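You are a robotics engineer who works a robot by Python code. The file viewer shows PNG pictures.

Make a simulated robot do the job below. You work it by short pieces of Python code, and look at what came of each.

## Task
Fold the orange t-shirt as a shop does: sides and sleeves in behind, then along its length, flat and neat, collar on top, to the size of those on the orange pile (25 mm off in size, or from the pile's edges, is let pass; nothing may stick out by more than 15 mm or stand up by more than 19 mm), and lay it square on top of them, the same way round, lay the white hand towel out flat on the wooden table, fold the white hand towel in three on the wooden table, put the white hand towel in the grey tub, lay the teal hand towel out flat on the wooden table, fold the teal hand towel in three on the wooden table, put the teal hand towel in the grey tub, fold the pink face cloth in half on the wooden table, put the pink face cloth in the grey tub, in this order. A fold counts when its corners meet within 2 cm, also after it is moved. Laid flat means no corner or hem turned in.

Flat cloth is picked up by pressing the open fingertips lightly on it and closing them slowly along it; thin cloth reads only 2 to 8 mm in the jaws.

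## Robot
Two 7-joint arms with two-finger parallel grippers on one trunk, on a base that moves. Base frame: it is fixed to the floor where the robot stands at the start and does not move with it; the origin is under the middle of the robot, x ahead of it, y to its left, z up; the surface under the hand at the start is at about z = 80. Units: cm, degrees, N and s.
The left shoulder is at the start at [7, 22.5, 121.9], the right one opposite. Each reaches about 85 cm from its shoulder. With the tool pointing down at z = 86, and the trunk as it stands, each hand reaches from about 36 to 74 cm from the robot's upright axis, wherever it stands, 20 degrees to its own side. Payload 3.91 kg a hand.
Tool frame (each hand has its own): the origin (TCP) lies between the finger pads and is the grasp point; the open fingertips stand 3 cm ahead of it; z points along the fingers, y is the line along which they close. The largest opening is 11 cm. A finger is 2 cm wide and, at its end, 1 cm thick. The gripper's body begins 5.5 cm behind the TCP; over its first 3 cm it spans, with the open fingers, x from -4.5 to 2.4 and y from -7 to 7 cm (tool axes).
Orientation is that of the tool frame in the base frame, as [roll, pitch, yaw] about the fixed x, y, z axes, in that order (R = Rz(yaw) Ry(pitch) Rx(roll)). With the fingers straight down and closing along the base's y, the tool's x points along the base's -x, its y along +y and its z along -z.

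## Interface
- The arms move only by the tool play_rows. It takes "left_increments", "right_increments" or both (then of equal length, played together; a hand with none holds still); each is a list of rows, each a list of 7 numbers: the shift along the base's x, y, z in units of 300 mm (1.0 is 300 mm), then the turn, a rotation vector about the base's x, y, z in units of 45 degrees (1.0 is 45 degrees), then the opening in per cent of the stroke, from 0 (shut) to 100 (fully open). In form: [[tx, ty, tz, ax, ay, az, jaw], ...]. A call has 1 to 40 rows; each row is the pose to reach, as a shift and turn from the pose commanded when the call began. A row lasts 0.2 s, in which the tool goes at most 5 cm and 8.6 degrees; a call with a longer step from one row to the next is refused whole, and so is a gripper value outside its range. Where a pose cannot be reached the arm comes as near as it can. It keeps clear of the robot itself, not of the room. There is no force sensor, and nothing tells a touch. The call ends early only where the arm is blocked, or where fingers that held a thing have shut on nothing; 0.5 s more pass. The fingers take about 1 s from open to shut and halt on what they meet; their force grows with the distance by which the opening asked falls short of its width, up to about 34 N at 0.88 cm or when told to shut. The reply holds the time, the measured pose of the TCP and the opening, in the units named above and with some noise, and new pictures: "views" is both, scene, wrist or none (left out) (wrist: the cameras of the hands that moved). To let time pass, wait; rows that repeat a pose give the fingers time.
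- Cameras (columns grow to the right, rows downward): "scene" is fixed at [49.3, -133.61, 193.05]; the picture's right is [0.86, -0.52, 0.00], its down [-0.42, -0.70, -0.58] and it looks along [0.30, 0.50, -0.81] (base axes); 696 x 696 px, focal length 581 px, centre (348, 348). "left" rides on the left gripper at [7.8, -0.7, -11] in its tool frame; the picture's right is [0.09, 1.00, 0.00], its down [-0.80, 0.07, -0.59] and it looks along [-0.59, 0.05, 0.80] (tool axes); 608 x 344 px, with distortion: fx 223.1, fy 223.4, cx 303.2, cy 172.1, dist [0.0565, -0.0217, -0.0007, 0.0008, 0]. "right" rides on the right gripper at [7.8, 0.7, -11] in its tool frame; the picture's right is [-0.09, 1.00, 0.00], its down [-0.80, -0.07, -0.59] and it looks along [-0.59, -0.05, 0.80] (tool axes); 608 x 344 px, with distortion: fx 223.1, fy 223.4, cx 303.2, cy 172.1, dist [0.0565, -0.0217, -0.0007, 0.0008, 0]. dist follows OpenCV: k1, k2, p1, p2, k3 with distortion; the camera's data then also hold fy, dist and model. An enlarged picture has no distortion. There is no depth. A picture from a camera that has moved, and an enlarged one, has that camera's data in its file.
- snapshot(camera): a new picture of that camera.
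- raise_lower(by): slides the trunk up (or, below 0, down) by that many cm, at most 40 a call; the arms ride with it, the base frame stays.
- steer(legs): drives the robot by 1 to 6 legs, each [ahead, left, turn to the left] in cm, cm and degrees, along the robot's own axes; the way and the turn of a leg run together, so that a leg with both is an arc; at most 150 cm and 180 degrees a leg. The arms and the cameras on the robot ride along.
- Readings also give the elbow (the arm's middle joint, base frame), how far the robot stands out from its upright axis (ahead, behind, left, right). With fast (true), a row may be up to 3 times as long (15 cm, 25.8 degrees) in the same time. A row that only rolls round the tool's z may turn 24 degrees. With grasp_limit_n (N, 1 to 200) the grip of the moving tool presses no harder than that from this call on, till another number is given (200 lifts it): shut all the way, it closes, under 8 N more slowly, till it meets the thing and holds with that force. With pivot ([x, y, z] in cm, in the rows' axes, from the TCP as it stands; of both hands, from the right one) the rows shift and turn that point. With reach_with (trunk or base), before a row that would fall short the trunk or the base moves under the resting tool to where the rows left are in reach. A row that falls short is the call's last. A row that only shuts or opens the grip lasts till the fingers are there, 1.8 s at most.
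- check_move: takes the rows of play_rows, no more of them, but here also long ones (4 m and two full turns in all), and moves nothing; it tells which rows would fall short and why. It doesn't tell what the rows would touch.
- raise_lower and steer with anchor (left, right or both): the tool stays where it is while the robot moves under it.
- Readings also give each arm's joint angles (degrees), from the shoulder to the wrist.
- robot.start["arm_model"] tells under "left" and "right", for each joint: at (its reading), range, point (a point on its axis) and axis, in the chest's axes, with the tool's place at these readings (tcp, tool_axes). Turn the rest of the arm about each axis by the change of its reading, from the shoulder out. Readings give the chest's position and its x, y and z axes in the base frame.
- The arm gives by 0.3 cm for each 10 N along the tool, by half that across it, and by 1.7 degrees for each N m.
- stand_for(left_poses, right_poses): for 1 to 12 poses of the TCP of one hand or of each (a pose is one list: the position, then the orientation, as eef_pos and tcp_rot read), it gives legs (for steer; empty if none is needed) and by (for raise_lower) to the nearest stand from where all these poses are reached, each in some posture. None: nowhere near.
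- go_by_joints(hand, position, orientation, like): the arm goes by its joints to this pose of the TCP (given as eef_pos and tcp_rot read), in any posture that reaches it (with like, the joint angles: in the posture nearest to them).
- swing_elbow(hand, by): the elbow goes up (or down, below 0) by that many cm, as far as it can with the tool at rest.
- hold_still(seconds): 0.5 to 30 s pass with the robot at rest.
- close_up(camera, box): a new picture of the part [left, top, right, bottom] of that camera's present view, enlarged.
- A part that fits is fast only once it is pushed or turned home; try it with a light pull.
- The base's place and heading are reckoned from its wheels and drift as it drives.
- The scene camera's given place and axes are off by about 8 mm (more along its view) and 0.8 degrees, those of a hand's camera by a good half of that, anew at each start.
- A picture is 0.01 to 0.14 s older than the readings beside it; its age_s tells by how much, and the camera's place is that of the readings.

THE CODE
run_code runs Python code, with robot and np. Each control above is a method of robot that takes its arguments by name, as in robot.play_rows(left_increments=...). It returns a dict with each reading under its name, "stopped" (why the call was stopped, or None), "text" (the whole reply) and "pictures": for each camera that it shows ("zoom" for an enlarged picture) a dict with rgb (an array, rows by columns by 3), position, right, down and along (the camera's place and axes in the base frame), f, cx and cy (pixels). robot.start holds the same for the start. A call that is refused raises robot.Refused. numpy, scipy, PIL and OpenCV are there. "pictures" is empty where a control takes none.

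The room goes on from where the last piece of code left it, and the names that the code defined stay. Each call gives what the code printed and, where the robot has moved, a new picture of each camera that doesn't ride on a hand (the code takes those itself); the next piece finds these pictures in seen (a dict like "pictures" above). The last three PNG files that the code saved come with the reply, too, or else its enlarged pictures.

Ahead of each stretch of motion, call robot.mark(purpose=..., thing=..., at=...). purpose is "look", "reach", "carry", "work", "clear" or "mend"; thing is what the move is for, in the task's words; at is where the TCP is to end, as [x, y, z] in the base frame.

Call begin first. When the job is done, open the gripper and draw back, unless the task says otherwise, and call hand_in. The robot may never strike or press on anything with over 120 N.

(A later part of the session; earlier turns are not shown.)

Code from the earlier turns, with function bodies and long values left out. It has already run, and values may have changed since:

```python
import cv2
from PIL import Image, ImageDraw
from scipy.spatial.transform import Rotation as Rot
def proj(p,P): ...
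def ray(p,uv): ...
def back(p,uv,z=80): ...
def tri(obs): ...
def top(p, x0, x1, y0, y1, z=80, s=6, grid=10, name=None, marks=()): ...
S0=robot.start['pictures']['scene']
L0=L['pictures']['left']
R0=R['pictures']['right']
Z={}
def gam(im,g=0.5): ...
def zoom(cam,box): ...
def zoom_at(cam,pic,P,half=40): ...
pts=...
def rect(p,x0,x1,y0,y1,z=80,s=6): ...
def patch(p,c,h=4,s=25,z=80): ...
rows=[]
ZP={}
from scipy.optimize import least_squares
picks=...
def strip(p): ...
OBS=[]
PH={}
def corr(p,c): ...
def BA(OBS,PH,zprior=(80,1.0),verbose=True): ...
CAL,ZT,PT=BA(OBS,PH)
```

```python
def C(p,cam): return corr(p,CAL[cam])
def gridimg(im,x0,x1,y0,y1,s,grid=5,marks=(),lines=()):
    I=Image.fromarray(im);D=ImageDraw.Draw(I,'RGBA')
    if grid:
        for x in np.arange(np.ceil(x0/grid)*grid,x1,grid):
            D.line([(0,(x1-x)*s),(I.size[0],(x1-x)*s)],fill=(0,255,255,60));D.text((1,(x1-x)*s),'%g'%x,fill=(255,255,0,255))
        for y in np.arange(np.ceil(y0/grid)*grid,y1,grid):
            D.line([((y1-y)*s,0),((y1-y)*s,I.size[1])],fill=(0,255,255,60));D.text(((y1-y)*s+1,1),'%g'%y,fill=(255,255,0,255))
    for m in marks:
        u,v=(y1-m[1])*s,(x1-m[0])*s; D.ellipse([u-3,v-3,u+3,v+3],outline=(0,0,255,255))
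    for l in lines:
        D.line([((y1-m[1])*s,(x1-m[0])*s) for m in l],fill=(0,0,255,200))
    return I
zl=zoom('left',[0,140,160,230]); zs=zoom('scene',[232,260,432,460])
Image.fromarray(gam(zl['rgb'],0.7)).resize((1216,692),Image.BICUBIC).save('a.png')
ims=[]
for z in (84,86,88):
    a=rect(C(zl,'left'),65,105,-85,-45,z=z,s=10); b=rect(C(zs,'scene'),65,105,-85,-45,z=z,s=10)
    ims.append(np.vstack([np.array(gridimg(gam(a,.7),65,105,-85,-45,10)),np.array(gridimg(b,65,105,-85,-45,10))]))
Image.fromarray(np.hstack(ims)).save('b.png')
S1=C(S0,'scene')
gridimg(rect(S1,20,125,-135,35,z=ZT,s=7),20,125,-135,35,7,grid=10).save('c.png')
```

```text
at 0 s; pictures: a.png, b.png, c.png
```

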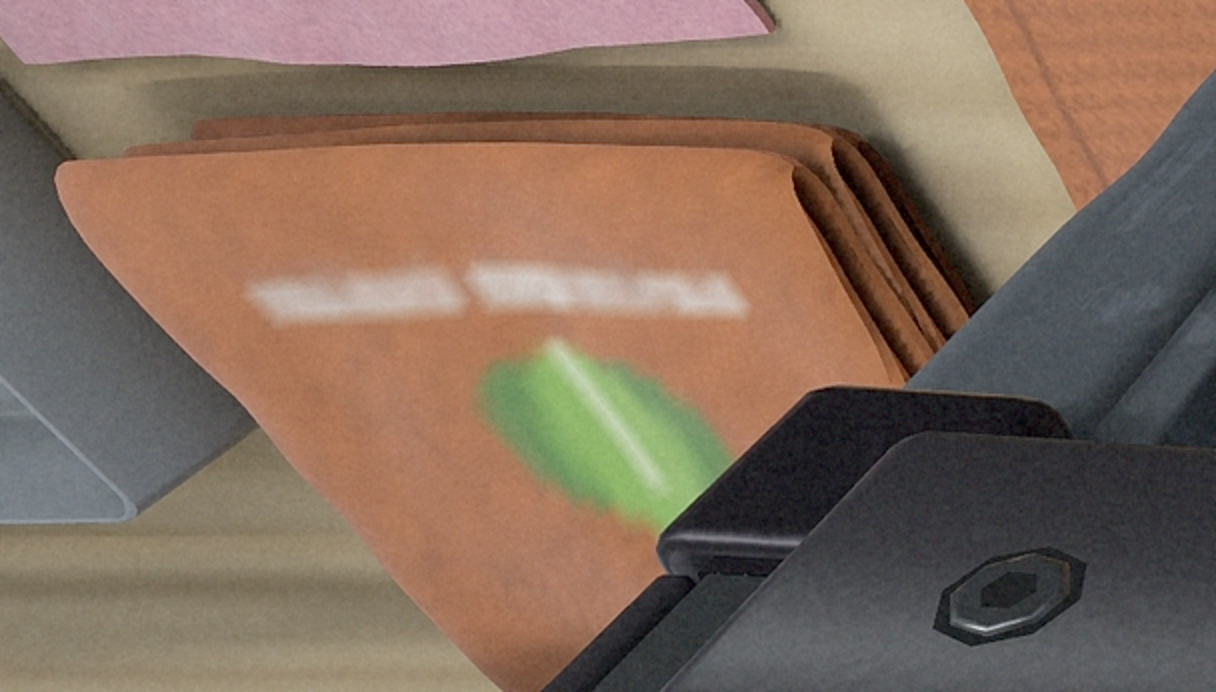

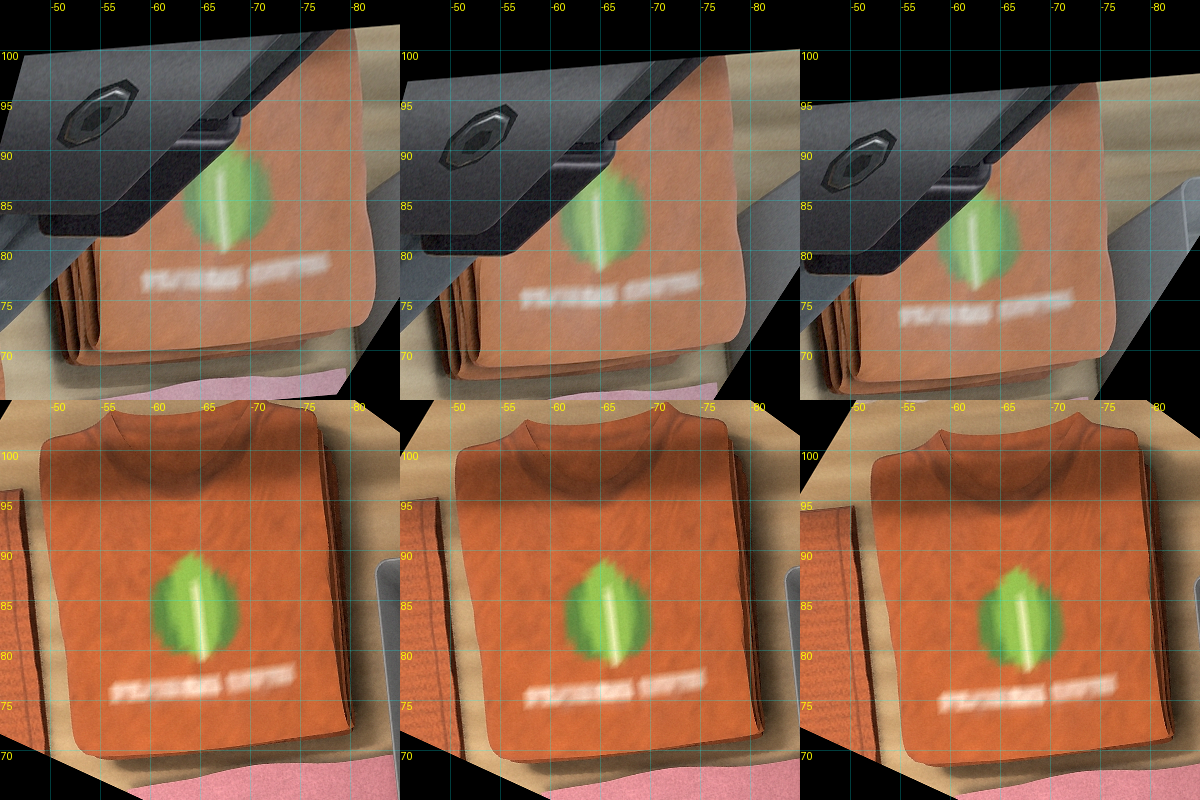

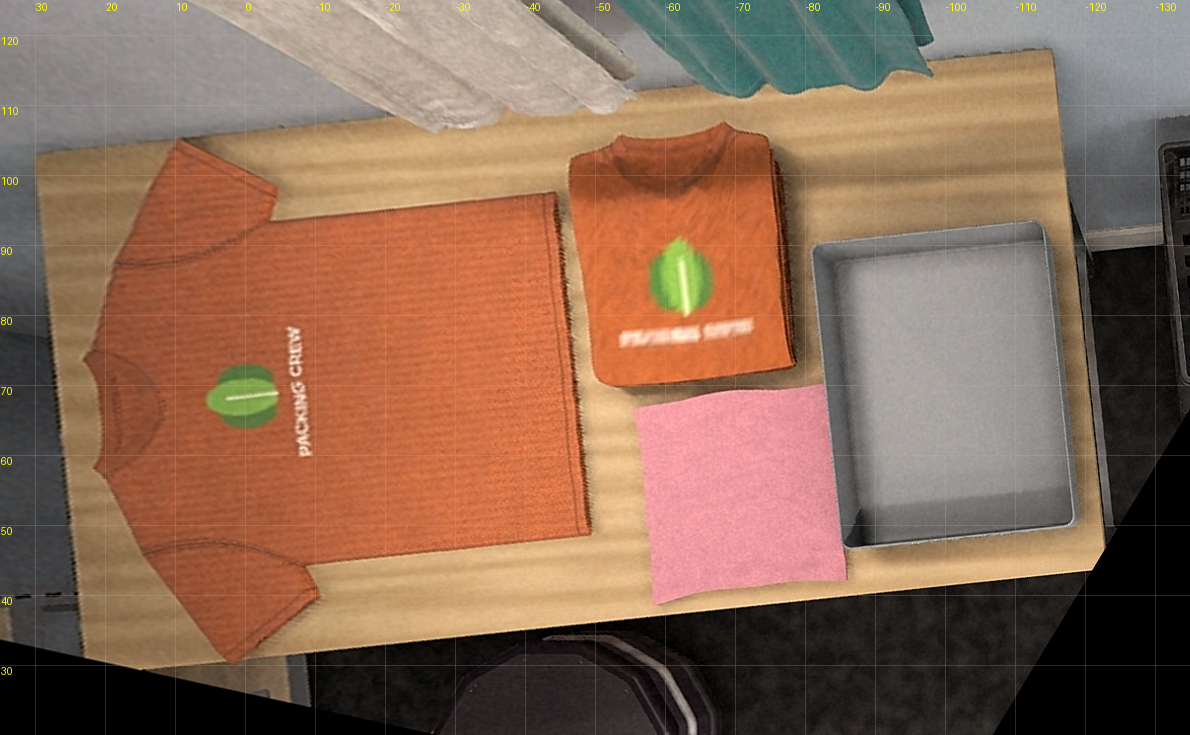

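```python
TH=np.radians(5.8); O=np.array([28.8,22.6,0.]); RT=Rot.from_euler('z',TH).as_matrix()
def W(p): return O+np.asarray(p,float)@RT.T
def T(P): return (np.asarray(P,float)-O)@RT
def camT(p,cam):
    q=C(p,cam); q['position']=T(q['position'])
    for k in('right','down','along'): q[k]=q[k]@RT
    return q
ST=camT(S0,'scene')
def hit(p,uv,ax,val):
    d=ray(p,uv); return p['position']+d*(val-p['position'][ax])/d[ax]
for n,uv in (('plateL',(366,85)),('plateR',(663,301))):
    print(n,hit(ST,uv,0,75.6).round(1))
zr=hit(ST,(366,85),0,75.6)[2]
for n,uv in (('endL',(303,111)),('endR',(596,353))):
    print(n,hit(ST,uv,2,zr).round(1))
for n in PT: print(n,T(PT[n]).round(1))
print('robot',T([0,0,0]).round(1))
def show(p,a0,a1,b0,b1,z=None,s=10,grid=5,name='a.png',g=1,**k):
    z=ZT+0.4 if z is None else z
    I=gridimg(gam(rect(p,a0,a1,b0,b1,z,s),g),a0,a1,b0,b1,s,grid,**k)
    if name: I.save(name)
    return I
show(camT(Z['shirt'],'scene'),-3,78,-80,3,s=12,name='a.png')
show(camT(zs,'scene'),30,75,-110,-65,z=85.6,s=16,name='b.png')
show(ST,-5,80,-150,-60,z=ZT+10,s=10,name='c.png')
```

```text
plateL [ 75.6 -70.7 126.5]
plateR [  75.6 -142.2  126.7]
endL [ 60.1 -70.5 126.5]
endR [  60.3 -142.3  126.5]
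armpit [ 12.1 -33.   80.7]
collarF [44.4 -4.3 80.8]
collarN [29.1 -4.3 80.8]
hem [ 12.3 -73.8  80.7]
pinkFL [ 29.6 -81.7  81.1]
pinkNL [  1.5 -82.   81.4]
pinkNR [   2.4 -109.7   81.3]
sleevelow [  7.7 -34.8  80.8]
sleevetip [ -0.8 -21.4  80.8]
tableFL [74.7 -0.1 80.5]
robot [-30.9 -19.6   0. ]
at 0 s; pictures: a.png, b.png, c.png
```

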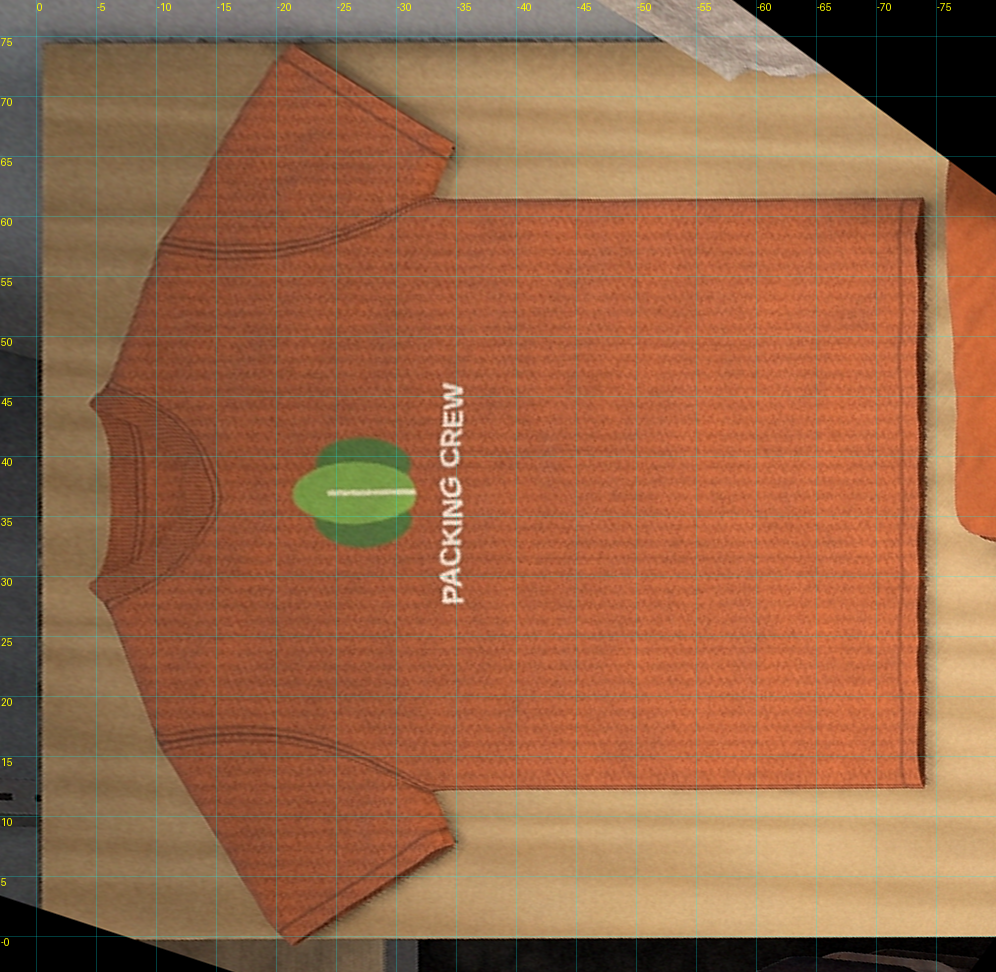

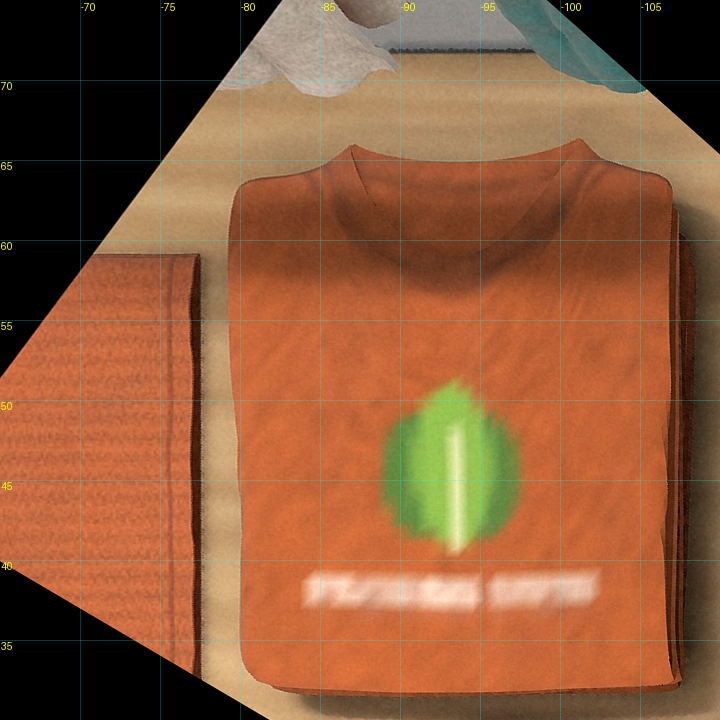

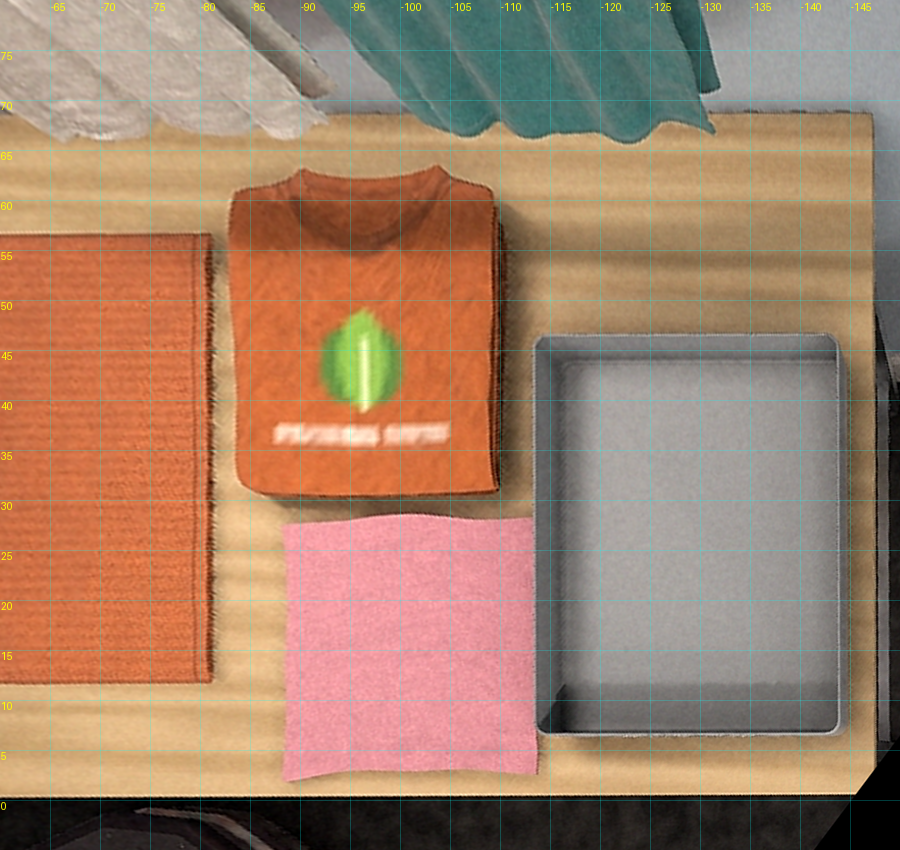

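```python
AM=robot.start['arm_model']
def rotm(ax,a):
    x,y,z=ax;c,s=np.cos(a),np.sin(a);t=1-c
    return np.array([[t*x*x+c,t*x*y-s*z,t*x*z+s*y],[t*x*y+s*z,t*y*y+c,t*y*z-s*x],[t*x*z-s*y,t*y*z+s*x,t*z*z+c]])
MOD={h:dict(at=np.array(m['at']),rng=np.array(m['range']),pt=np.array(m['point']),ax=np.array(m['axis'])/np.linalg.norm(m['axis'],axis=1)[:,None],tcp=np.array(m['tcp']),R=np.array(m['tool_axes']).T) for h,m in AM.items()}
def fk(h,q):
    m=MOD[h];R=np.eye(3);t=np.zeros(3);P=[];A=[]
    for i in range(7):
        P.append(R@m['pt'][i]+t);A.append(R@m['ax'][i])
        Ri=rotm(m['ax'][i],np.radians(q[i]-m['at'][i])); t=t+R@(m['pt'][i]-Ri@m['pt'][i]); R=R@Ri
    return R@m['tcp']+t,R@m['R'],np.array(P),np.array(A)
def ik(h,p,R,q0,it=80,pull=None,marg=3):
    m=MOD[h];q=np.array(q0,float);lo,hi=m['rng'][:,0]+marg,m['rng'][:,1]-marg
    for k in range(it):
        x,Rx,P,A=fk(h,q);e=np.r_[p-x,20*Rot.from_matrix(R@Rx.T).as_rotvec()]
        J=np.vstack([np.cross(A,x-P).T,20*A.T]);free=np.ones(7)
        for _ in range(3):
            Jf=J*free;Ji=Jf.T@np.linalg.inv(Jf@Jf.T+1.0*np.eye(6));dq=np.degrees(Ji@e)
            if pull is not None and k<it-15:
                u=(q-(lo+hi)/2)/((hi-lo)/2);g=-pull*u**5*free;dq+=(np.eye(7)-Ji@Jf)@g
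            bad=((q<=lo+1e-6)&(dq<0))|((q>=hi-1e-6)&(dq>0))
            if not bad.any():break
            free[bad]=0
        q=np.clip(q+dq*min(1,15/max(1e-9,abs(dq).max())),lo,hi)
        if np.linalg.norm(e)<0.02 and pull is None:break
    x,Rx,P,A=fk(h,q)
    return q,np.linalg.norm(np.r_[p-x,20*Rot.from_matrix(R@Rx.T).as_rotvec()]),P
for h in('left','right'):
    x,R_,P,A=fk(h,np.zeros(7));print(h,x.round(1),R_.round(2).T.tolist());print(P.round(1).tolist());print(A.round(2).tolist())
r=robot.check_move(left_increments=[[0.3,0.5,-1,0,0,-1,50]],right_increments=[[0.3,-0.3,-0.8,0,0,1,50]])
print(r)
ST=camT(S0,'scene');print(ST['position'])
for n,uv in (('white hem L',(321,226)),('white hem R',(394,283)),('teal hem L',(424,318)),('teal hem R',(513,402))):
    print(n,hit(ST,uv,0,57.5).round(1))
for n,uv in (('white top L',(326,119)),('white top R',(419,192)),('teal top L',(448,216)),('teal top R',(571,316))):
    print(n,hit(ST,uv,2,127.8).round(1))
```

```text
left [  6.9  22.6 -85. ] [[-1.0, -0.0, -0.0], [-0.0, 1.0, -0.0], [0.0, -0.0, -1.0]]
[[6.7, 15.7, 0.0], [6.7, 22.7, -0.0], [6.7, 22.7, -9.0], [8.8, 22.7, -30.0], [6.8, 22.6, -58.5], [6.9, 22.6, -66.0], [6.9, 22.6, -71.5]]
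[[0.0, -1.0, 0.0], [1.0, 0.0, 0.0], [-0.0, 0.0, 1.0], [0.0, -1.0, 0.0], [1.0, 0.0, 0.0], [0.0, -1.0, 0.0], [-0.0, 0.0, 1.0]]
right [  6.9 -22.4 -84.9] [[-1.0, -0.0, -0.0], [-0.0, 1.0, -0.0], [0.0, -0.0, -1.0]]
[[6.7, -15.3, 0.1], [6.7, -22.3, 0.1], [6.7, -22.3, -8.9], [8.8, -22.4, -29.9], [6.9, -22.4, -58.4], [6.9, -22.4, -65.9], [6.9, -22.4, -71.4]]
[[0.0, -1.0, 0.0], [-1.0, 0.0, -0.0], [0.0, -0.0, -1.0], [-0.0, -1.0, 0.0], [-1.0, -0.0, -0.0], [0.0, -1.0, 0.0], [0.0, -0.0, -1.0]]
{'stopped': None, 'text': 'left hand would fall short: row 1 (row 1: joint 1, 7 at its end (1 is at the shoulder); short by 23.5 cm and 31.0 degrees; another posture of the arm reaches the last pose; with reach_with the robot looks for a place from which the rows are in reach)', 'left hand would fall short': 'row 1 (row 1: joint 1, 7 at its end (1 is at the shoulder); short by 23.5 cm and 31.0 degrees; another posture of the arm reaches the last pose; with reach_with the robot looks for a place from which the rows are in reach)', 'pictures': {}}
[   4.87168976 -157.91586785  193.14160274]
white hem L [ 57.5 -79.  104.2]
white hem R [  57.5 -103.6  107.9]
teal hem L [  57.5 -112.7  106.2]
teal hem R [  57.5 -135.7  106.5]
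white top L [ 61.1 -76.9 127.8]
white top R [  61.6 -103.1  127.8]
teal top L [  61.5 -110.4  127.8]
teal top R [  61.5 -136.3  127.8]
at 0 s; pictures: scene
```

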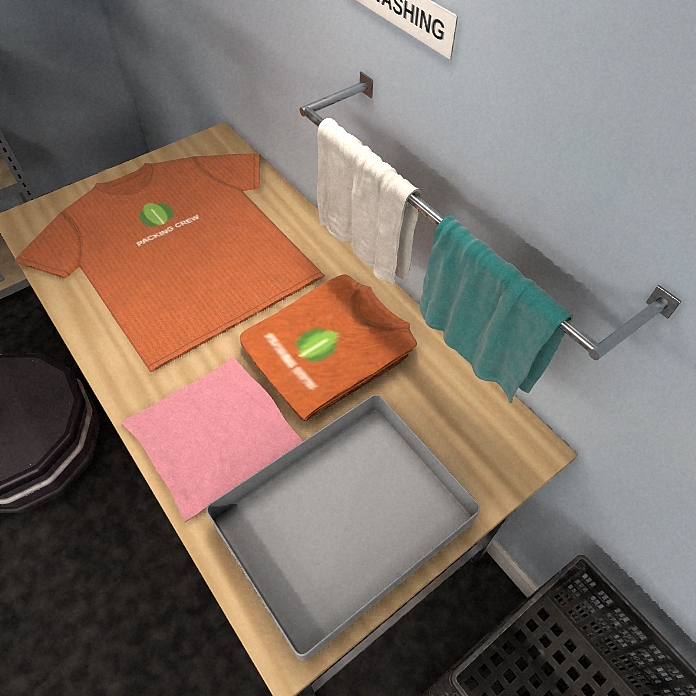

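```python
def Rz(d): return rotm((0,0,1),np.radians(d))
def Ry(d): return rotm((0,1,0),np.radians(d))
def Rx(d): return rotm((1,0,0),np.radians(d))
RD=np.diag([-1.,1,-1])
def ori(yaw=0,fwd=0,left=0,head=0):
    # tool down, spun by yaw; then fingers tipped forward (+a) and to the left (+b); all turned by head
    return Rz(head)@Rx(left)@Ry(-fwd)@Rz(yaw)@RD
rs=np.random.RandomState(0)
def sols(h,p,R,n=40):
    out=[];m=MOD[h]
    for i in range(n):
        q,e,P=ik(h,np.array(p,float),R,rs.uniform(m['rng'][:,0],m['rng'][:,1]),it=60,pull=4)
        if e<0.15 and all(abs(q-o[0]).max()>15 for o in out):
            out.append((q,np.min(np.minimum(q-m['rng'][:,0],m['rng'][:,1]-q)),P[3]))
    return sorted(out,key=lambda o:-o[1])
np.set_printoptions(suppress=True,linewidth=170)
for lab,p,R_ in (('pick',(54,31,83.5-122),ori(-90)),('pick far',(62,31,83.5-122),ori(-90)),('hang',(28,31,-5),ori(-90)),('hang',(36,31,-5),ori(-90)),('hang t',(38,31,-5),ori(-90,30)),('hang 122',(38,31,13),ori(-90,45)),('end',(68,31,84-115),ori(-90))):
    print(lab,p)
    for q,mg,el in sols('left',p,R_,25)[:4]: print('   ',q.round(),round(mg),el.round())
```

```text
pick (54, 31, -38.5)
    [  86.   44. -108.   74.  -70.    3.   31.] 14 [30. 42. -2.]
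    [  21.    2.   13.   84.  -10. -106.  -93.] 9 [ 19.  24. -27.]
    [  23.    9.   -3.   81.   36. -107. -125.] 8 [ 20.  27. -27.]
    [  25.   -2.   24.   80.  -42. -108.  -70.] 7 [ 21.  22. -26.]
pick far (62, 31, -38.5)
    [ 45.   9.  15.  47. -58. -95. -48.] 20 [ 29.  28. -19.]
    [  40.    5.   -1.   55.   37.  -97. -129.] 18 [ 28.  25. -21.]
    [ 91.  -6. 129.  46.  60.  27. 133.] 17 [37. 21. -1.]
    [  84.   25. -111.   39.  -71.   14.   18.] 13 [35. 34. -4.]
hang (28, 31, -5)
    [ 23. 138.   9. 137. -73.  55.  50.] 7 [-0. 43. 21.]
hang (36, 31, -5)
    [  2. 139.  17. 123. -71.  50.  48.] 8 [ 8. 42. 23.]
hang t (38, 31, -5)
    [ 27. 123.   6. 140. -66.  22.  57.] 4 [ 1. 48. 15.]
    [ 28. 141.  -3. 141. -45.  26.  61.] 3 [-3. 42. 21.]
hang 122 (38, 31, 13)
    [ 36. 134.  17. 125. -64.  37.  54.] 13 [-4. 44. 18.]
end (68, 31, -31)
    [ 66.  12.   6.  24. -50. -91. -53.] 22 [ 34.  29. -10.]
    [  58.    5.   -1.   38.   28.  -97. -122.] 18 [ 33.  25. -14.]
at 0 s; pictures: none, as the robot has not moved
```

```python
from scipy.interpolate import PchipInterpolator
from scipy.spatial.transform import RotationSpline, Slerp
# odometry frame -> table frame, with a drift correction
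DR=np.zeros(3)   # da, db, dtheta(deg) about DRC
DRC=np.array([25.,-60,0])
def o2t(P): return (T(P)-DRC)@Rz(DR[2]).T+DRC+np.array([DR[0],DR[1],0])
def t2o(p): return W((np.asarray(p,float)-DRC-np.array([DR[0],DR[1],0]))@Rz(DR[2])+DRC)
def Rot2t(): return Rz(DR[2])@RT.T
def camT(p,cam):
    q=C(p,cam)
    if cam=='scene': q['position']=T(q['position']); M=RT.T
    else: q['position']=o2t(q['position']); M=Rot2t()
    for k in('right','down','along'): q[k]=M@q[k]
    return q
HS=('left','right'); CMD={}; JAW={'left':100.,'right':100.}; LAST={}
def eul(e): return Rot.from_euler('xyz',e,degrees=True).as_matrix()
def upd(r,sync=()):
    LAST.update({k:v for k,v in r.items() if k!='pictures'})
    for h in sync: CMD[h]=(np.array(LAST[h+'_eef_pos'],float),eul(LAST[h+'_tcp_rot']))
def meas(h): return o2t(LAST[h+'_eef_pos']),Rot2t()@eul(LAST[h+'_tcp_rot'])
def cmd(h): return o2t(CMD[h][0]),Rot2t()@CMD[h][1]
def base():
    x,y,t=LAST['robot x, y, heading']; p=o2t([x,y,0]); return np.array([p[0],p[1],t-np.degrees(TH)+DR[2],LAST['chest position'][2]])
def rep():
    print('t',LAST['clock'],'stopped',LAST['stopped'],'base',base().round(1))
    for h in HS:
        p,R_=meas(h);pc,Rc=cmd(h)
        print(' ',h,p.round(2),'err',(p-pc).round(2),round(np.degrees(Rot.from_matrix(R_@Rc.T).magnitude()),1),'z',R_[:,2].round(2),'x',R_[:,0].round(2),'w',LAST[h+'_grip_width'],'q',np.round(LAST[h+'_joint angles']).astype(int),'el',o2t(LAST[h+'_elbow']).round())
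upd(robot.start,HS)
def drive(a,b,head=0,anchor=None):
    B=base(); d=Rz(-B[2])@np.array([a-B[0],b-B[1],0]); t=head-B[2]
    if abs(t)>0.05:   # a leg with a turn is an arc
        k=np.radians(t); d=Rz(-t/2)@d*(k/2)/np.sin(k/2)
    kw=dict(anchor=anchor) if anchor else {}
    r=robot.steer(legs=[[float(d[0]),float(d[1]),float(t)]],**kw); upd(r,HS); rep(); return r
def trunk(by,anchor=None):
    kw=dict(anchor=anchor) if anchor else {}
    r=robot.raise_lower(by=float(by),**kw); upd(r,HS); rep(); return r
def mark(purpose,thing,at): robot.mark(purpose=purpose,thing=thing,at=[float(v) for v in t2o(at)])
def inchest(p,R_,B=None):
    B=base() if B is None else B
    M=Rz(-B[2]); return M@(np.array(p,float)-np.array([B[0],B[1],B[3]])),M@R_
def gbj(h,p,R_,like):
    r=robot.go_by_joints(hand=h,position=[float(v) for v in t2o(p)],orientation=[float(v) for v in Rot.from_matrix(Rot2t().T@R_).as_euler('xyz',degrees=True)],like=[float(v) for v in like])
    upd(r,[h]); rep(); return r
def mkrows(K,v=15,w=35,n=None,ease=True):
    # K: {hand:[(pos,R or None,jaw% or None),...]} table frame; same count for each hand
    S={}
    for h,ks in K.items():
        p,R_=cmd(h);P=[p];Rs=[R_];J=[JAW[h]]
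        for k in ks:
            P.append(P[-1] if k[0] is None else np.array(k[0],float));Rs.append(Rs[-1] if len(k)<2 or k[1] is None else k[1]);J.append(J[-1] if len(k)<3 or k[2] is None else k[2])
        S[h]=(np.array(P),Rot.from_matrix(Rs),np.array(J,float))
    dt=np.max([np.maximum(np.linalg.norm(np.diff(P,axis=0),axis=1)/v,np.degrees((Rs[1:]*Rs[:-1].inv()).magnitude())/w) for P,Rs,J in S.values()],0)
    t=np.r_[0,np.cumsum(np.maximum(dt,0.05))]
    N=n or int(np.ceil(t[-1]/0.2))+(2 if ease else 0)
    sp=np.ones(N)
    if ease and N>=4: sp[0]=sp[-1]=0.3; sp[1]=sp[-2]=0.75
    u=np.clip(np.cumsum(sp)/sp.sum()*t[-1],0,t[-1]);out={}
    for h,(P,Rs,J) in S.items():
        out[h]=list(zip(PchipInterpolator(t,P)(u),Slerp(t,Rs)(u).as_matrix(),np.interp(u,t,J)))
    return out
def incs(h,rows):
    p0,R0=CMD[h]
    return [[float(x) for x in np.r_[(t2o(p)-p0)/30,np.degrees(Rot.from_matrix(Rot2t().T@R_@R0.T).as_rotvec())/45,np.clip(j,0,100)]] for p,R_,j in rows]
def check(K,**kw):
    rows=mkrows(K,**kw); n=len(next(iter(rows.values()))); idx=np.unique(np.linspace(0,n-1,min(n,40)).round().astype(int))
    r=robot.check_move(**{h+'_increments':incs(h,[rows[h][i] for i in idx]) for h in rows}); print('check',len(idx),r['text']); return r
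PIC={}
def run(rows,views=None,quiet=False,**kw):
    n=len(next(iter(rows.values())))
    for i in range(0,n,40):
        a={h+'_increments':incs(h,rows[h][i:i+40]) for h in rows}
        if views and i+40>=n: a['views']=views
        r=robot.play_rows(**a,**kw); upd(r)
        for h in rows:
            p,R_,j=rows[h][i:i+40][-1]; CMD[h]=(t2o(p),Rot2t().T@R_); JAW[h]=j
        for c,p in r['pictures'].items(): PIC[c]=p
        if r['stopped'] or 'short' in r['text']:
            print('!!',r['text']); upd(r,list(rows)); break
    if not quiet: rep()
    return r
def go(K,v=15,w=35,n=None,ease=True,**kw): return run(mkrows(K,v,w,n,ease),**kw)
def snap(c):
    r=robot.snapshot(camera=c); PIC[c]=r['pictures'][c]; return PIC[c]
def pair(name='a.png',g=0.8,k=1):
    im=np.vstack([gam(snap(c)['rgb'],g) for c in HS]); I=Image.fromarray(im)
    if k!=1: I=I.resize((int(I.size[0]*k),int(I.size[1]*k)),Image.BICUBIC)
    I.save(name)
print(T(back(L0,(449,38),0)).round())
Bp=np.array([-42,-41,0,121.9])
for h,p,R_,q0 in (('left',(18,-10.2,98),ori(-90),[40,10,0,60,0,-100,-90]),('right',(18,-71.8,98),ori(90),[40,10,0,60,0,-100,90])):
    for z in (83.5,93,98):
        q,e,P=ik(h,*inchest((23.3,p[1],z),R_,Bp),q0,pull=4);print(h,z,q.round(),round(e,2))
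    q,e,P=ik(h,*inchest((0,p[1],136-22.4),Ry(-50)@R_,Bp),q,pull=4);print(h,'hang',q.round(),round(e,2))
```

```text
[15. 51.  0.]
left 83.5 [ 46.   7.   7.  46. -11. -93. -88.] 0.0
left 93 [  49.    6.    7.   57.   -7. -106.  -92.] 0.0
left 98 [  52.    6.    5.   59.   -0. -112.  -98.] 0.07
left hang [  14.   19.    4.  141.   52. -112. -131.] 3.46
right 83.5 [ 86.   4. 143.  26.  56.  43. 134.] 0.0
right 93 [ 98.  -0. 136.  37.  66.  41. 138.] 0.0
right 98 [ 86.   4.  41.   5.  81. -54. 169.] 5.5
right hang [  98.   15.   -4.    5.   81. -112.  168.] 28.92
at 0 s; pictures: none, as the robot has not moved
```

```python
def ik2(h,p,R_,q0,wm=0.02,wq=0.0):
    m=MOD[h];lo,hi=m['rng'].T;q0=np.clip(np.array(q0,float),lo+.5,hi-.5)
    def f(q):
        x,Rx_,P,A=fk(h,q);d=np.minimum(q-lo,hi-q)
        return np.r_[x-p,20*Rot.from_matrix(Rx_@R_.T).as_rotvec(),wm*np.maximum(0,30-d)**2/150,wm*q[4]/60,wq*(q-q0)]
    s=least_squares(f,q0,bounds=(lo,hi),max_nfev=60)
    q=s.x;return q,np.linalg.norm(s.fun[:6]),fk(h,q)[2],np.min(np.minimum(q-lo,hi-q))
QN={'left':[35,10,0,70,0,-100,0],'right':[35,10,0,70,0,-100,0]}
for ah in (42,46,50):
    for tilt in (45,60,75):
        q,e,P,mg=ik2('left',np.array([ah,31,-8.]),ori(-90,tilt),[20,10,0,110,0,-90,-90]);print(ah,tilt,q.round(),round(e,2),round(mg),P[3].round())
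for h,s in (('left',1),('right',-1)):
    for z in (83.5,93,98):
        q,e,P,mg=ik2(h,np.array([66,31*s,z-122]),ori(-90*s),[40,10,0,60,0,-100,-90*s]);print(h,z,q.round(),round(e,2),round(mg))
```

```text
42 45 [  19.  -10.   21.  144.    1. -115. -113.] 1.79 0 [ 18.  18. -27.]
42 60 [  13.   35.   -2.  144.   84. -115. -146.] 2.27 0 [ 14.  40. -24.]
42 75 [  16.    7.    8.  144.   84. -104. -172.] 4.23 0 [ 17.  27. -28.]
46 45 [  23.   -8.   19.  139.    0. -115. -111.] 0.27 0 [ 20.  19. -27.]
46 60 [  13.   14.    1.  143.   62. -102. -142.] 0.0 1 [ 15.  30. -28.]
46 75 [  19.  -23.   14.  144.   56.  -88. -172.] 1.79 0 [ 18.  11. -26.]
50 45 [  26.   -2.   15.  131.    7. -112. -111.] 0.0 3 [ 22.  22. -26.]
50 60 [  19.    8.    2.  136.   59.  -98. -145.] 0.0 8 [ 18.  27. -27.]
50 75 [  22.  -23.   12.  139.   57.  -83. -172.] 1.54 0 [ 19.  11. -25.]
left 83.5 [ 48.   6.   5.  43.  -0. -91. -98.] 0.0 24
left 93 [  51.    6.    5.   54.    0. -105.  -98.] 0.0 10
left 98 [  54.    7.    5.   57.    0. -111.  -98.] 0.0 4
right 83.5 [ 83.   8. 147.  18.  56.  48. 135.] 0.12 0
right 93 [ 87.   7.  84.   2.  84.  -6. 172.] 1.15 0
right 98 [ 89.   5.  55.   2.  84. -38. 172.] 3.21 0
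at 0 s; pictures: none, as the robot has not moved
```

```python
mark('reach','orange t-shirt',(23.3,-10.2,96))
r=drive(-41,-41,0)
print(r['text'])
```

```text
t 2.5 stopped None base [-41.  -41.1   0.  121.9]
  left [ -3.54 -42.63 127.05] err [0. 0. 0.] 0.0 z [-0.  0. -1.] x [-1.  0.  0.] w 11.02 q [ 170    4 -126   98  -45   75 -171] el [-28. -18. 151.]
  right [ -8.4  -77.99 117.99] err [0. 0. 0.] 0.0 z [ 0.  0. -1.] x [-1.  0.  0.] w 11.02 q [ 16 140   3 124 -76  51 124] el [-39. -83. 144.]
clock: 2.5
left_eef_pos: [29.59, -20.17, 127.05]
left_tcp_rot: [179.9, -0.1, -174.3]
left_grip_width: 11.02
left_joint angles: [169.9, 3.7, -126.4, 97.5, -44.9, 75.2, -170.9]
left_elbow: [3.2, 1.7, 151.3]
right_eef_pos: [28.32, -55.84, 117.99]
right_tcp_rot: [179.9, 0.0, -174.3]
right_grip_width: 11.02
right_joint angles: [16.3, 139.8, 2.6, 123.6, -76.0, 51.3, 123.9]
right_elbow: [-1.3, -63.7, 144.5]
trunk travel left (down, up): [-71.4, 22.6]
robot x, y, heading: [-7.81, -22.38, 5.8]
stands out: [42.0, 26.0, 29.0, 50.0]
chest position: [-7.63, -22.58, 121.87]
chest axes: [[0.995, 0.1, -0.0021], [-0.1, 0.995, 0.0022], [0.0023, -0.002, 1.0]]
at 2 s; pictures: scene
```

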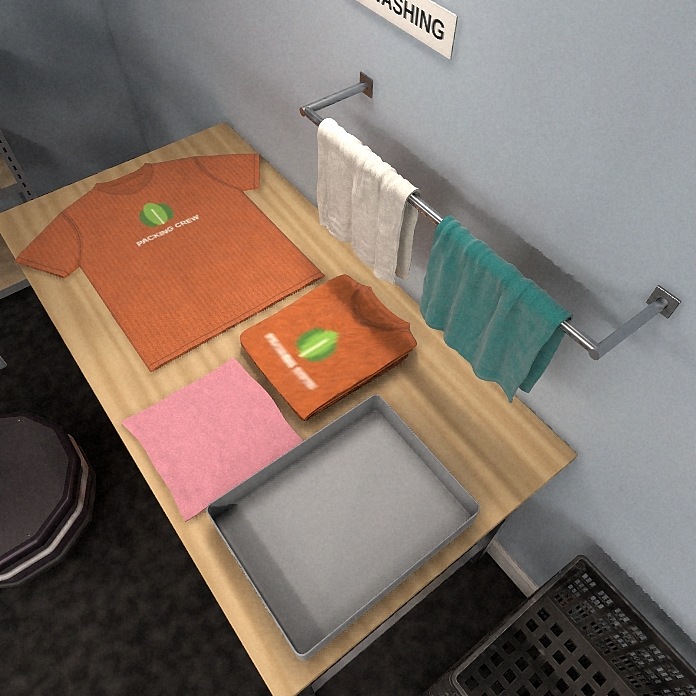

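```python
PA=(snap('left'),snap('right'))
like=[49,6,5,57,0,-107,-98]
mark('reach','orange t-shirt',(23.3,-10.2,94))
r=gbj('left',(23.3,-10.2,94),ori(-90),like)
mark('reach','orange t-shirt',(23.3,-71.8,94))
r=gbj('right',(23.3,-71.8,94),ori(90),like)
pair(k=1.5)
PB=(PIC['left'],PIC['right'])
```

```text
t 9.8 stopped None base [-41.  -41.    0.1 121.9]
  left [ 23.34 -10.22  93.99] err [0. 0. 0.] 0.0 z [-0.    0.01 -1.  ] x [0.   1.   0.01] w 11.02 q [  46    6    7   64   -5 -110  -94] el [-11. -15. 103.]
  right [ -8.36 -77.88 118.  ] err [0.04 0.11 0.01] 0.1 z [-0.  0. -1.] x [-1. -0.  0.] w 11.02 q [ 17 140   2 124 -76  51 124] el [-39. -83. 144.]
t 16.2 stopped None base [-41.  -41.    0.1 121.9]
  left [ 23.32 -10.1   94.01] err [-0.02  0.12  0.02] 0.1 z [-0.    0.01 -1.  ] x [0.   1.   0.01] w 11.02 q [  46    6    8   64   -5 -110  -94] el [-11. -15. 103.]
  right [ 23.26 -71.86  94.01] err [0. 0. 0.] 0.0 z [ 0. -0. -1.] x [ 0. -1.  0.] w 11.02 q [  46    5   10   64  -10 -110  -91] el [-11. -66. 103.]
at 16 s; pictures: scene, a.png
```

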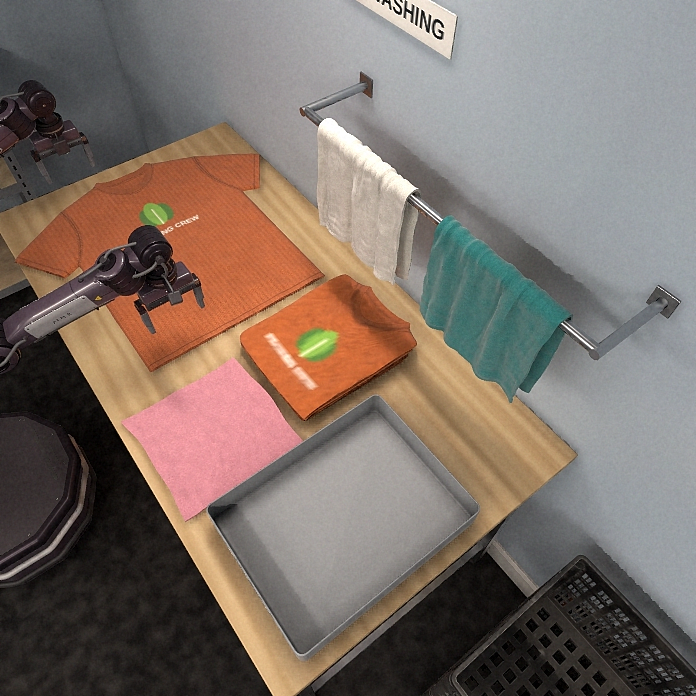

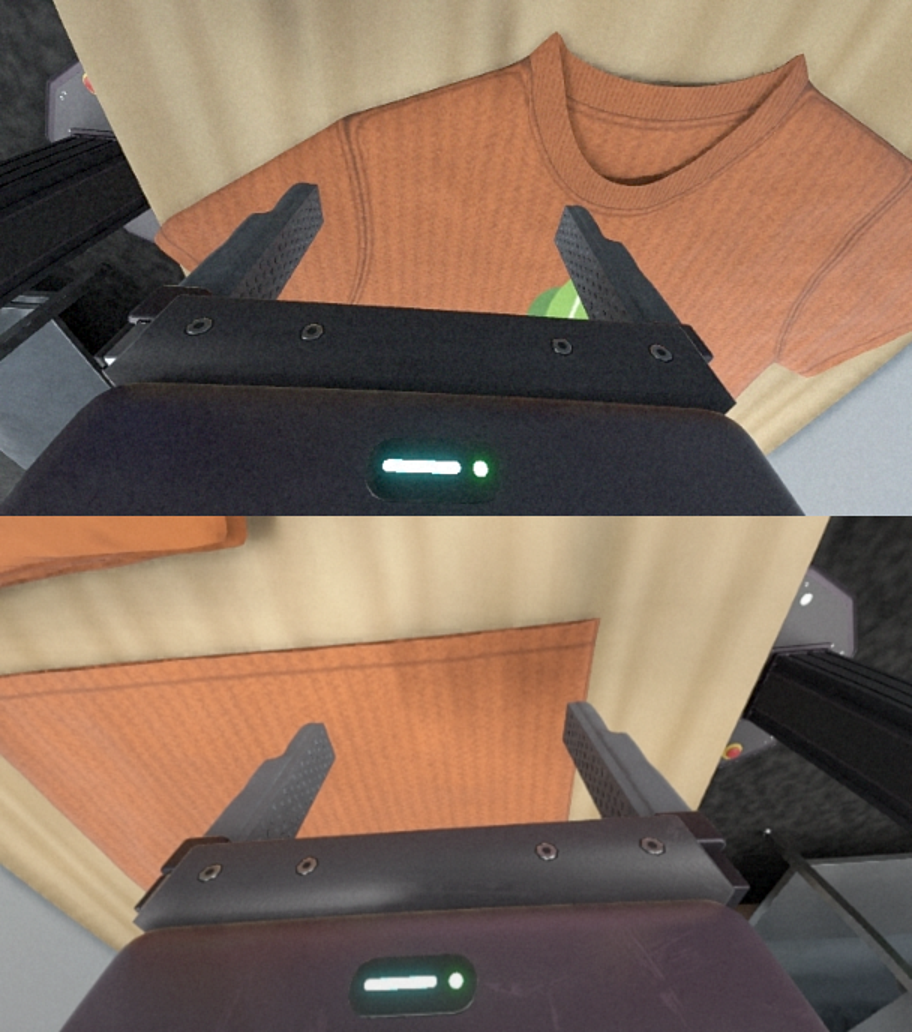

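```python
def pgrid(im,s=30):
    im=im.copy();n=im.shape[0]
    for k in range(0,n+1,s):
        k=min(k,n-1)
        im[:,k]=(0.7*im[:,k]+0.3*np.array([0,255,255])).astype(np.uint8); im[k]=(0.7*im[k]+0.3*np.array([0,255,255])).astype(np.uint8)
    return im
LM={n:T(PT[n]) for n in ('collarN','collarF','sleevetip','hem','pinkNL','pinkFL')}
rows=[]
for p,cam in ((S0,'scene'),(PA[0],'left'),(PA[1],'right'),(PB[0],'left'),(PB[1],'right')):
    q=camT(p,cam); rows.append(np.hstack([pgrid(gam(patch(q,c,3,30,c[2]),.8)) for c in LM.values()]))
Image.fromarray(np.vstack(rows)).save('a.png')
ql,qr=camT(PB[0],'left'),camT(PB[1],'right')
for n,q,uv in (('L colbase',ql,(110/1.5,131/1.5)),('L colbase2',ql,(65/1.5,131/1.5)),('R colbase',qr,(772/1.5,(652-516)/1.5)),('R colbase2',qr,(850/1.5,(655-516)/1.5)),('R colbase3',qr,(748/1.5,(712-516)/1.5))):
    print(n,(back(q,uv,28)-np.r_[base()[:2],0]).round(1))
zl=zoom('left',[0,40,130,320]); zr=zoom('right',[470,20,608,320])
Image.fromarray(np.vstack([gam(zl['rgb'],.55),gam(zr['rgb'],.55)])).resize((912,1038)).save('b.png')
```

```text
L colbase [-8.5 10.3 28. ]
L colbase2 [-18.2   9.4  28. ]
R colbase [-4.3 -8.9 28. ]
R colbase2 [-21.7  -6.5  28. ]
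R colbase3 [-5.3  5.7 28. ]
at 16 s; pictures: a.png, b.png
```

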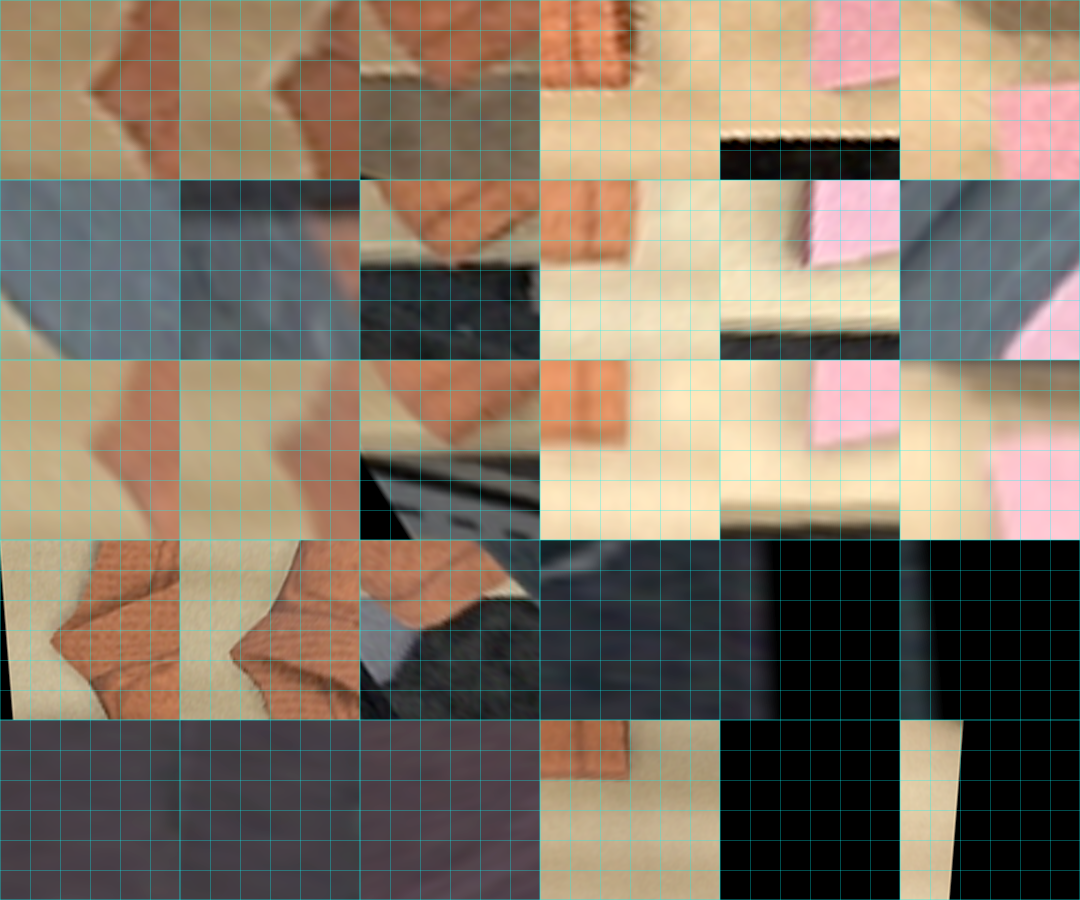

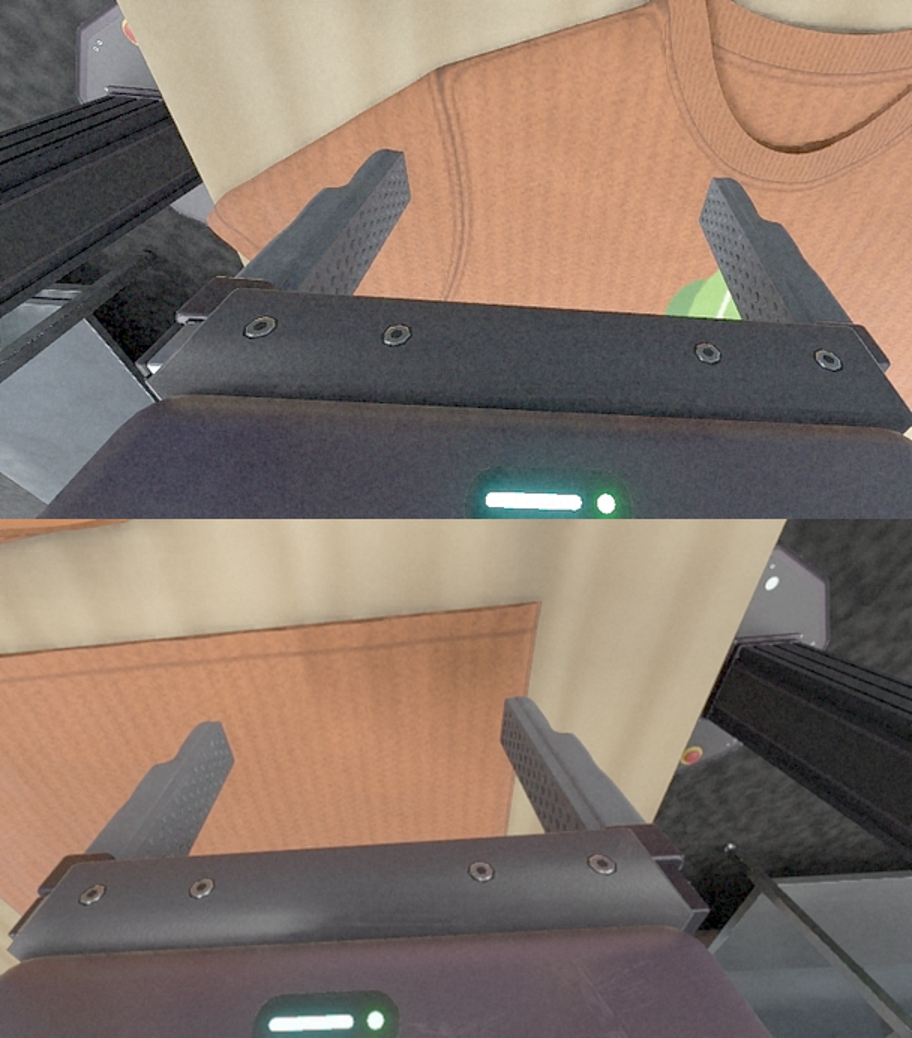

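```python
def toolcam(p,h):
    P=np.array(LAST[h+'_eef_pos']);R_=eul(LAST[h+'_tcp_rot']);q=strip(p);q['position']=R_.T@(p['position']-P)
    for k in('right','down','along'):q[k]=R_.T@p[k]
    return q
FZ={};ims=[]
for h in HS:
    row=[]
    for sy in(-1,1):
        q=toolcam(PIC[h],h);u,v=proj(q,[0,5.51*sy,3])
        z=zoom(h,[u-51,v-29,u+51,v+29]);qz=toolcam(z,h);FZ[h,sy]=qz
        I=Image.fromarray(gam(z['rgb'],.7));D=ImageDraw.Draw(I)
        for x in(-1,1):
            u,v=proj(qz,[x,5.51*sy,3]);D.ellipse([u-2,v-2,u+2,v+2],outline=(255,0,0));print(h,sy,x,round(u,1),round(v,1))
        row.append(np.array(I))
    ims.append(np.hstack(row))
Image.fromarray(np.vstack(ims)).save('a.png')
print(toolcam(PIC['left'],'left'))
```

```text
left -1 -1 312.6 250.0
left -1 1 292.1 97.3
left 1 -1 285.6 245.8
left 1 1 333.2 103.7
right -1 -1 326.5 245.0
right -1 1 279.4 103.1
right 1 -1 296.8 250.0
right 1 1 318.4 97.4
{'position': array([  7.82602698,  -0.69763074, -10.99797314]), 'right': array([ 0.08829233,  0.99602265, -0.00047607]), 'down': array([-0.80106185,  0.070664  , -0.59442671]), 'along': array([-0.59203925,  0.05296477,  0.80421991]), 'f': 223.1, 'cx': 303.2, 'cy': 172.1, 'fy': 223.4, 'dist': array([ 0.0565, -0.0217, -0.0007,  0.0008,  0.    ]), 'model': 'radial', 'age_s': 0.025}
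at 16 s; pictures: a.png
```

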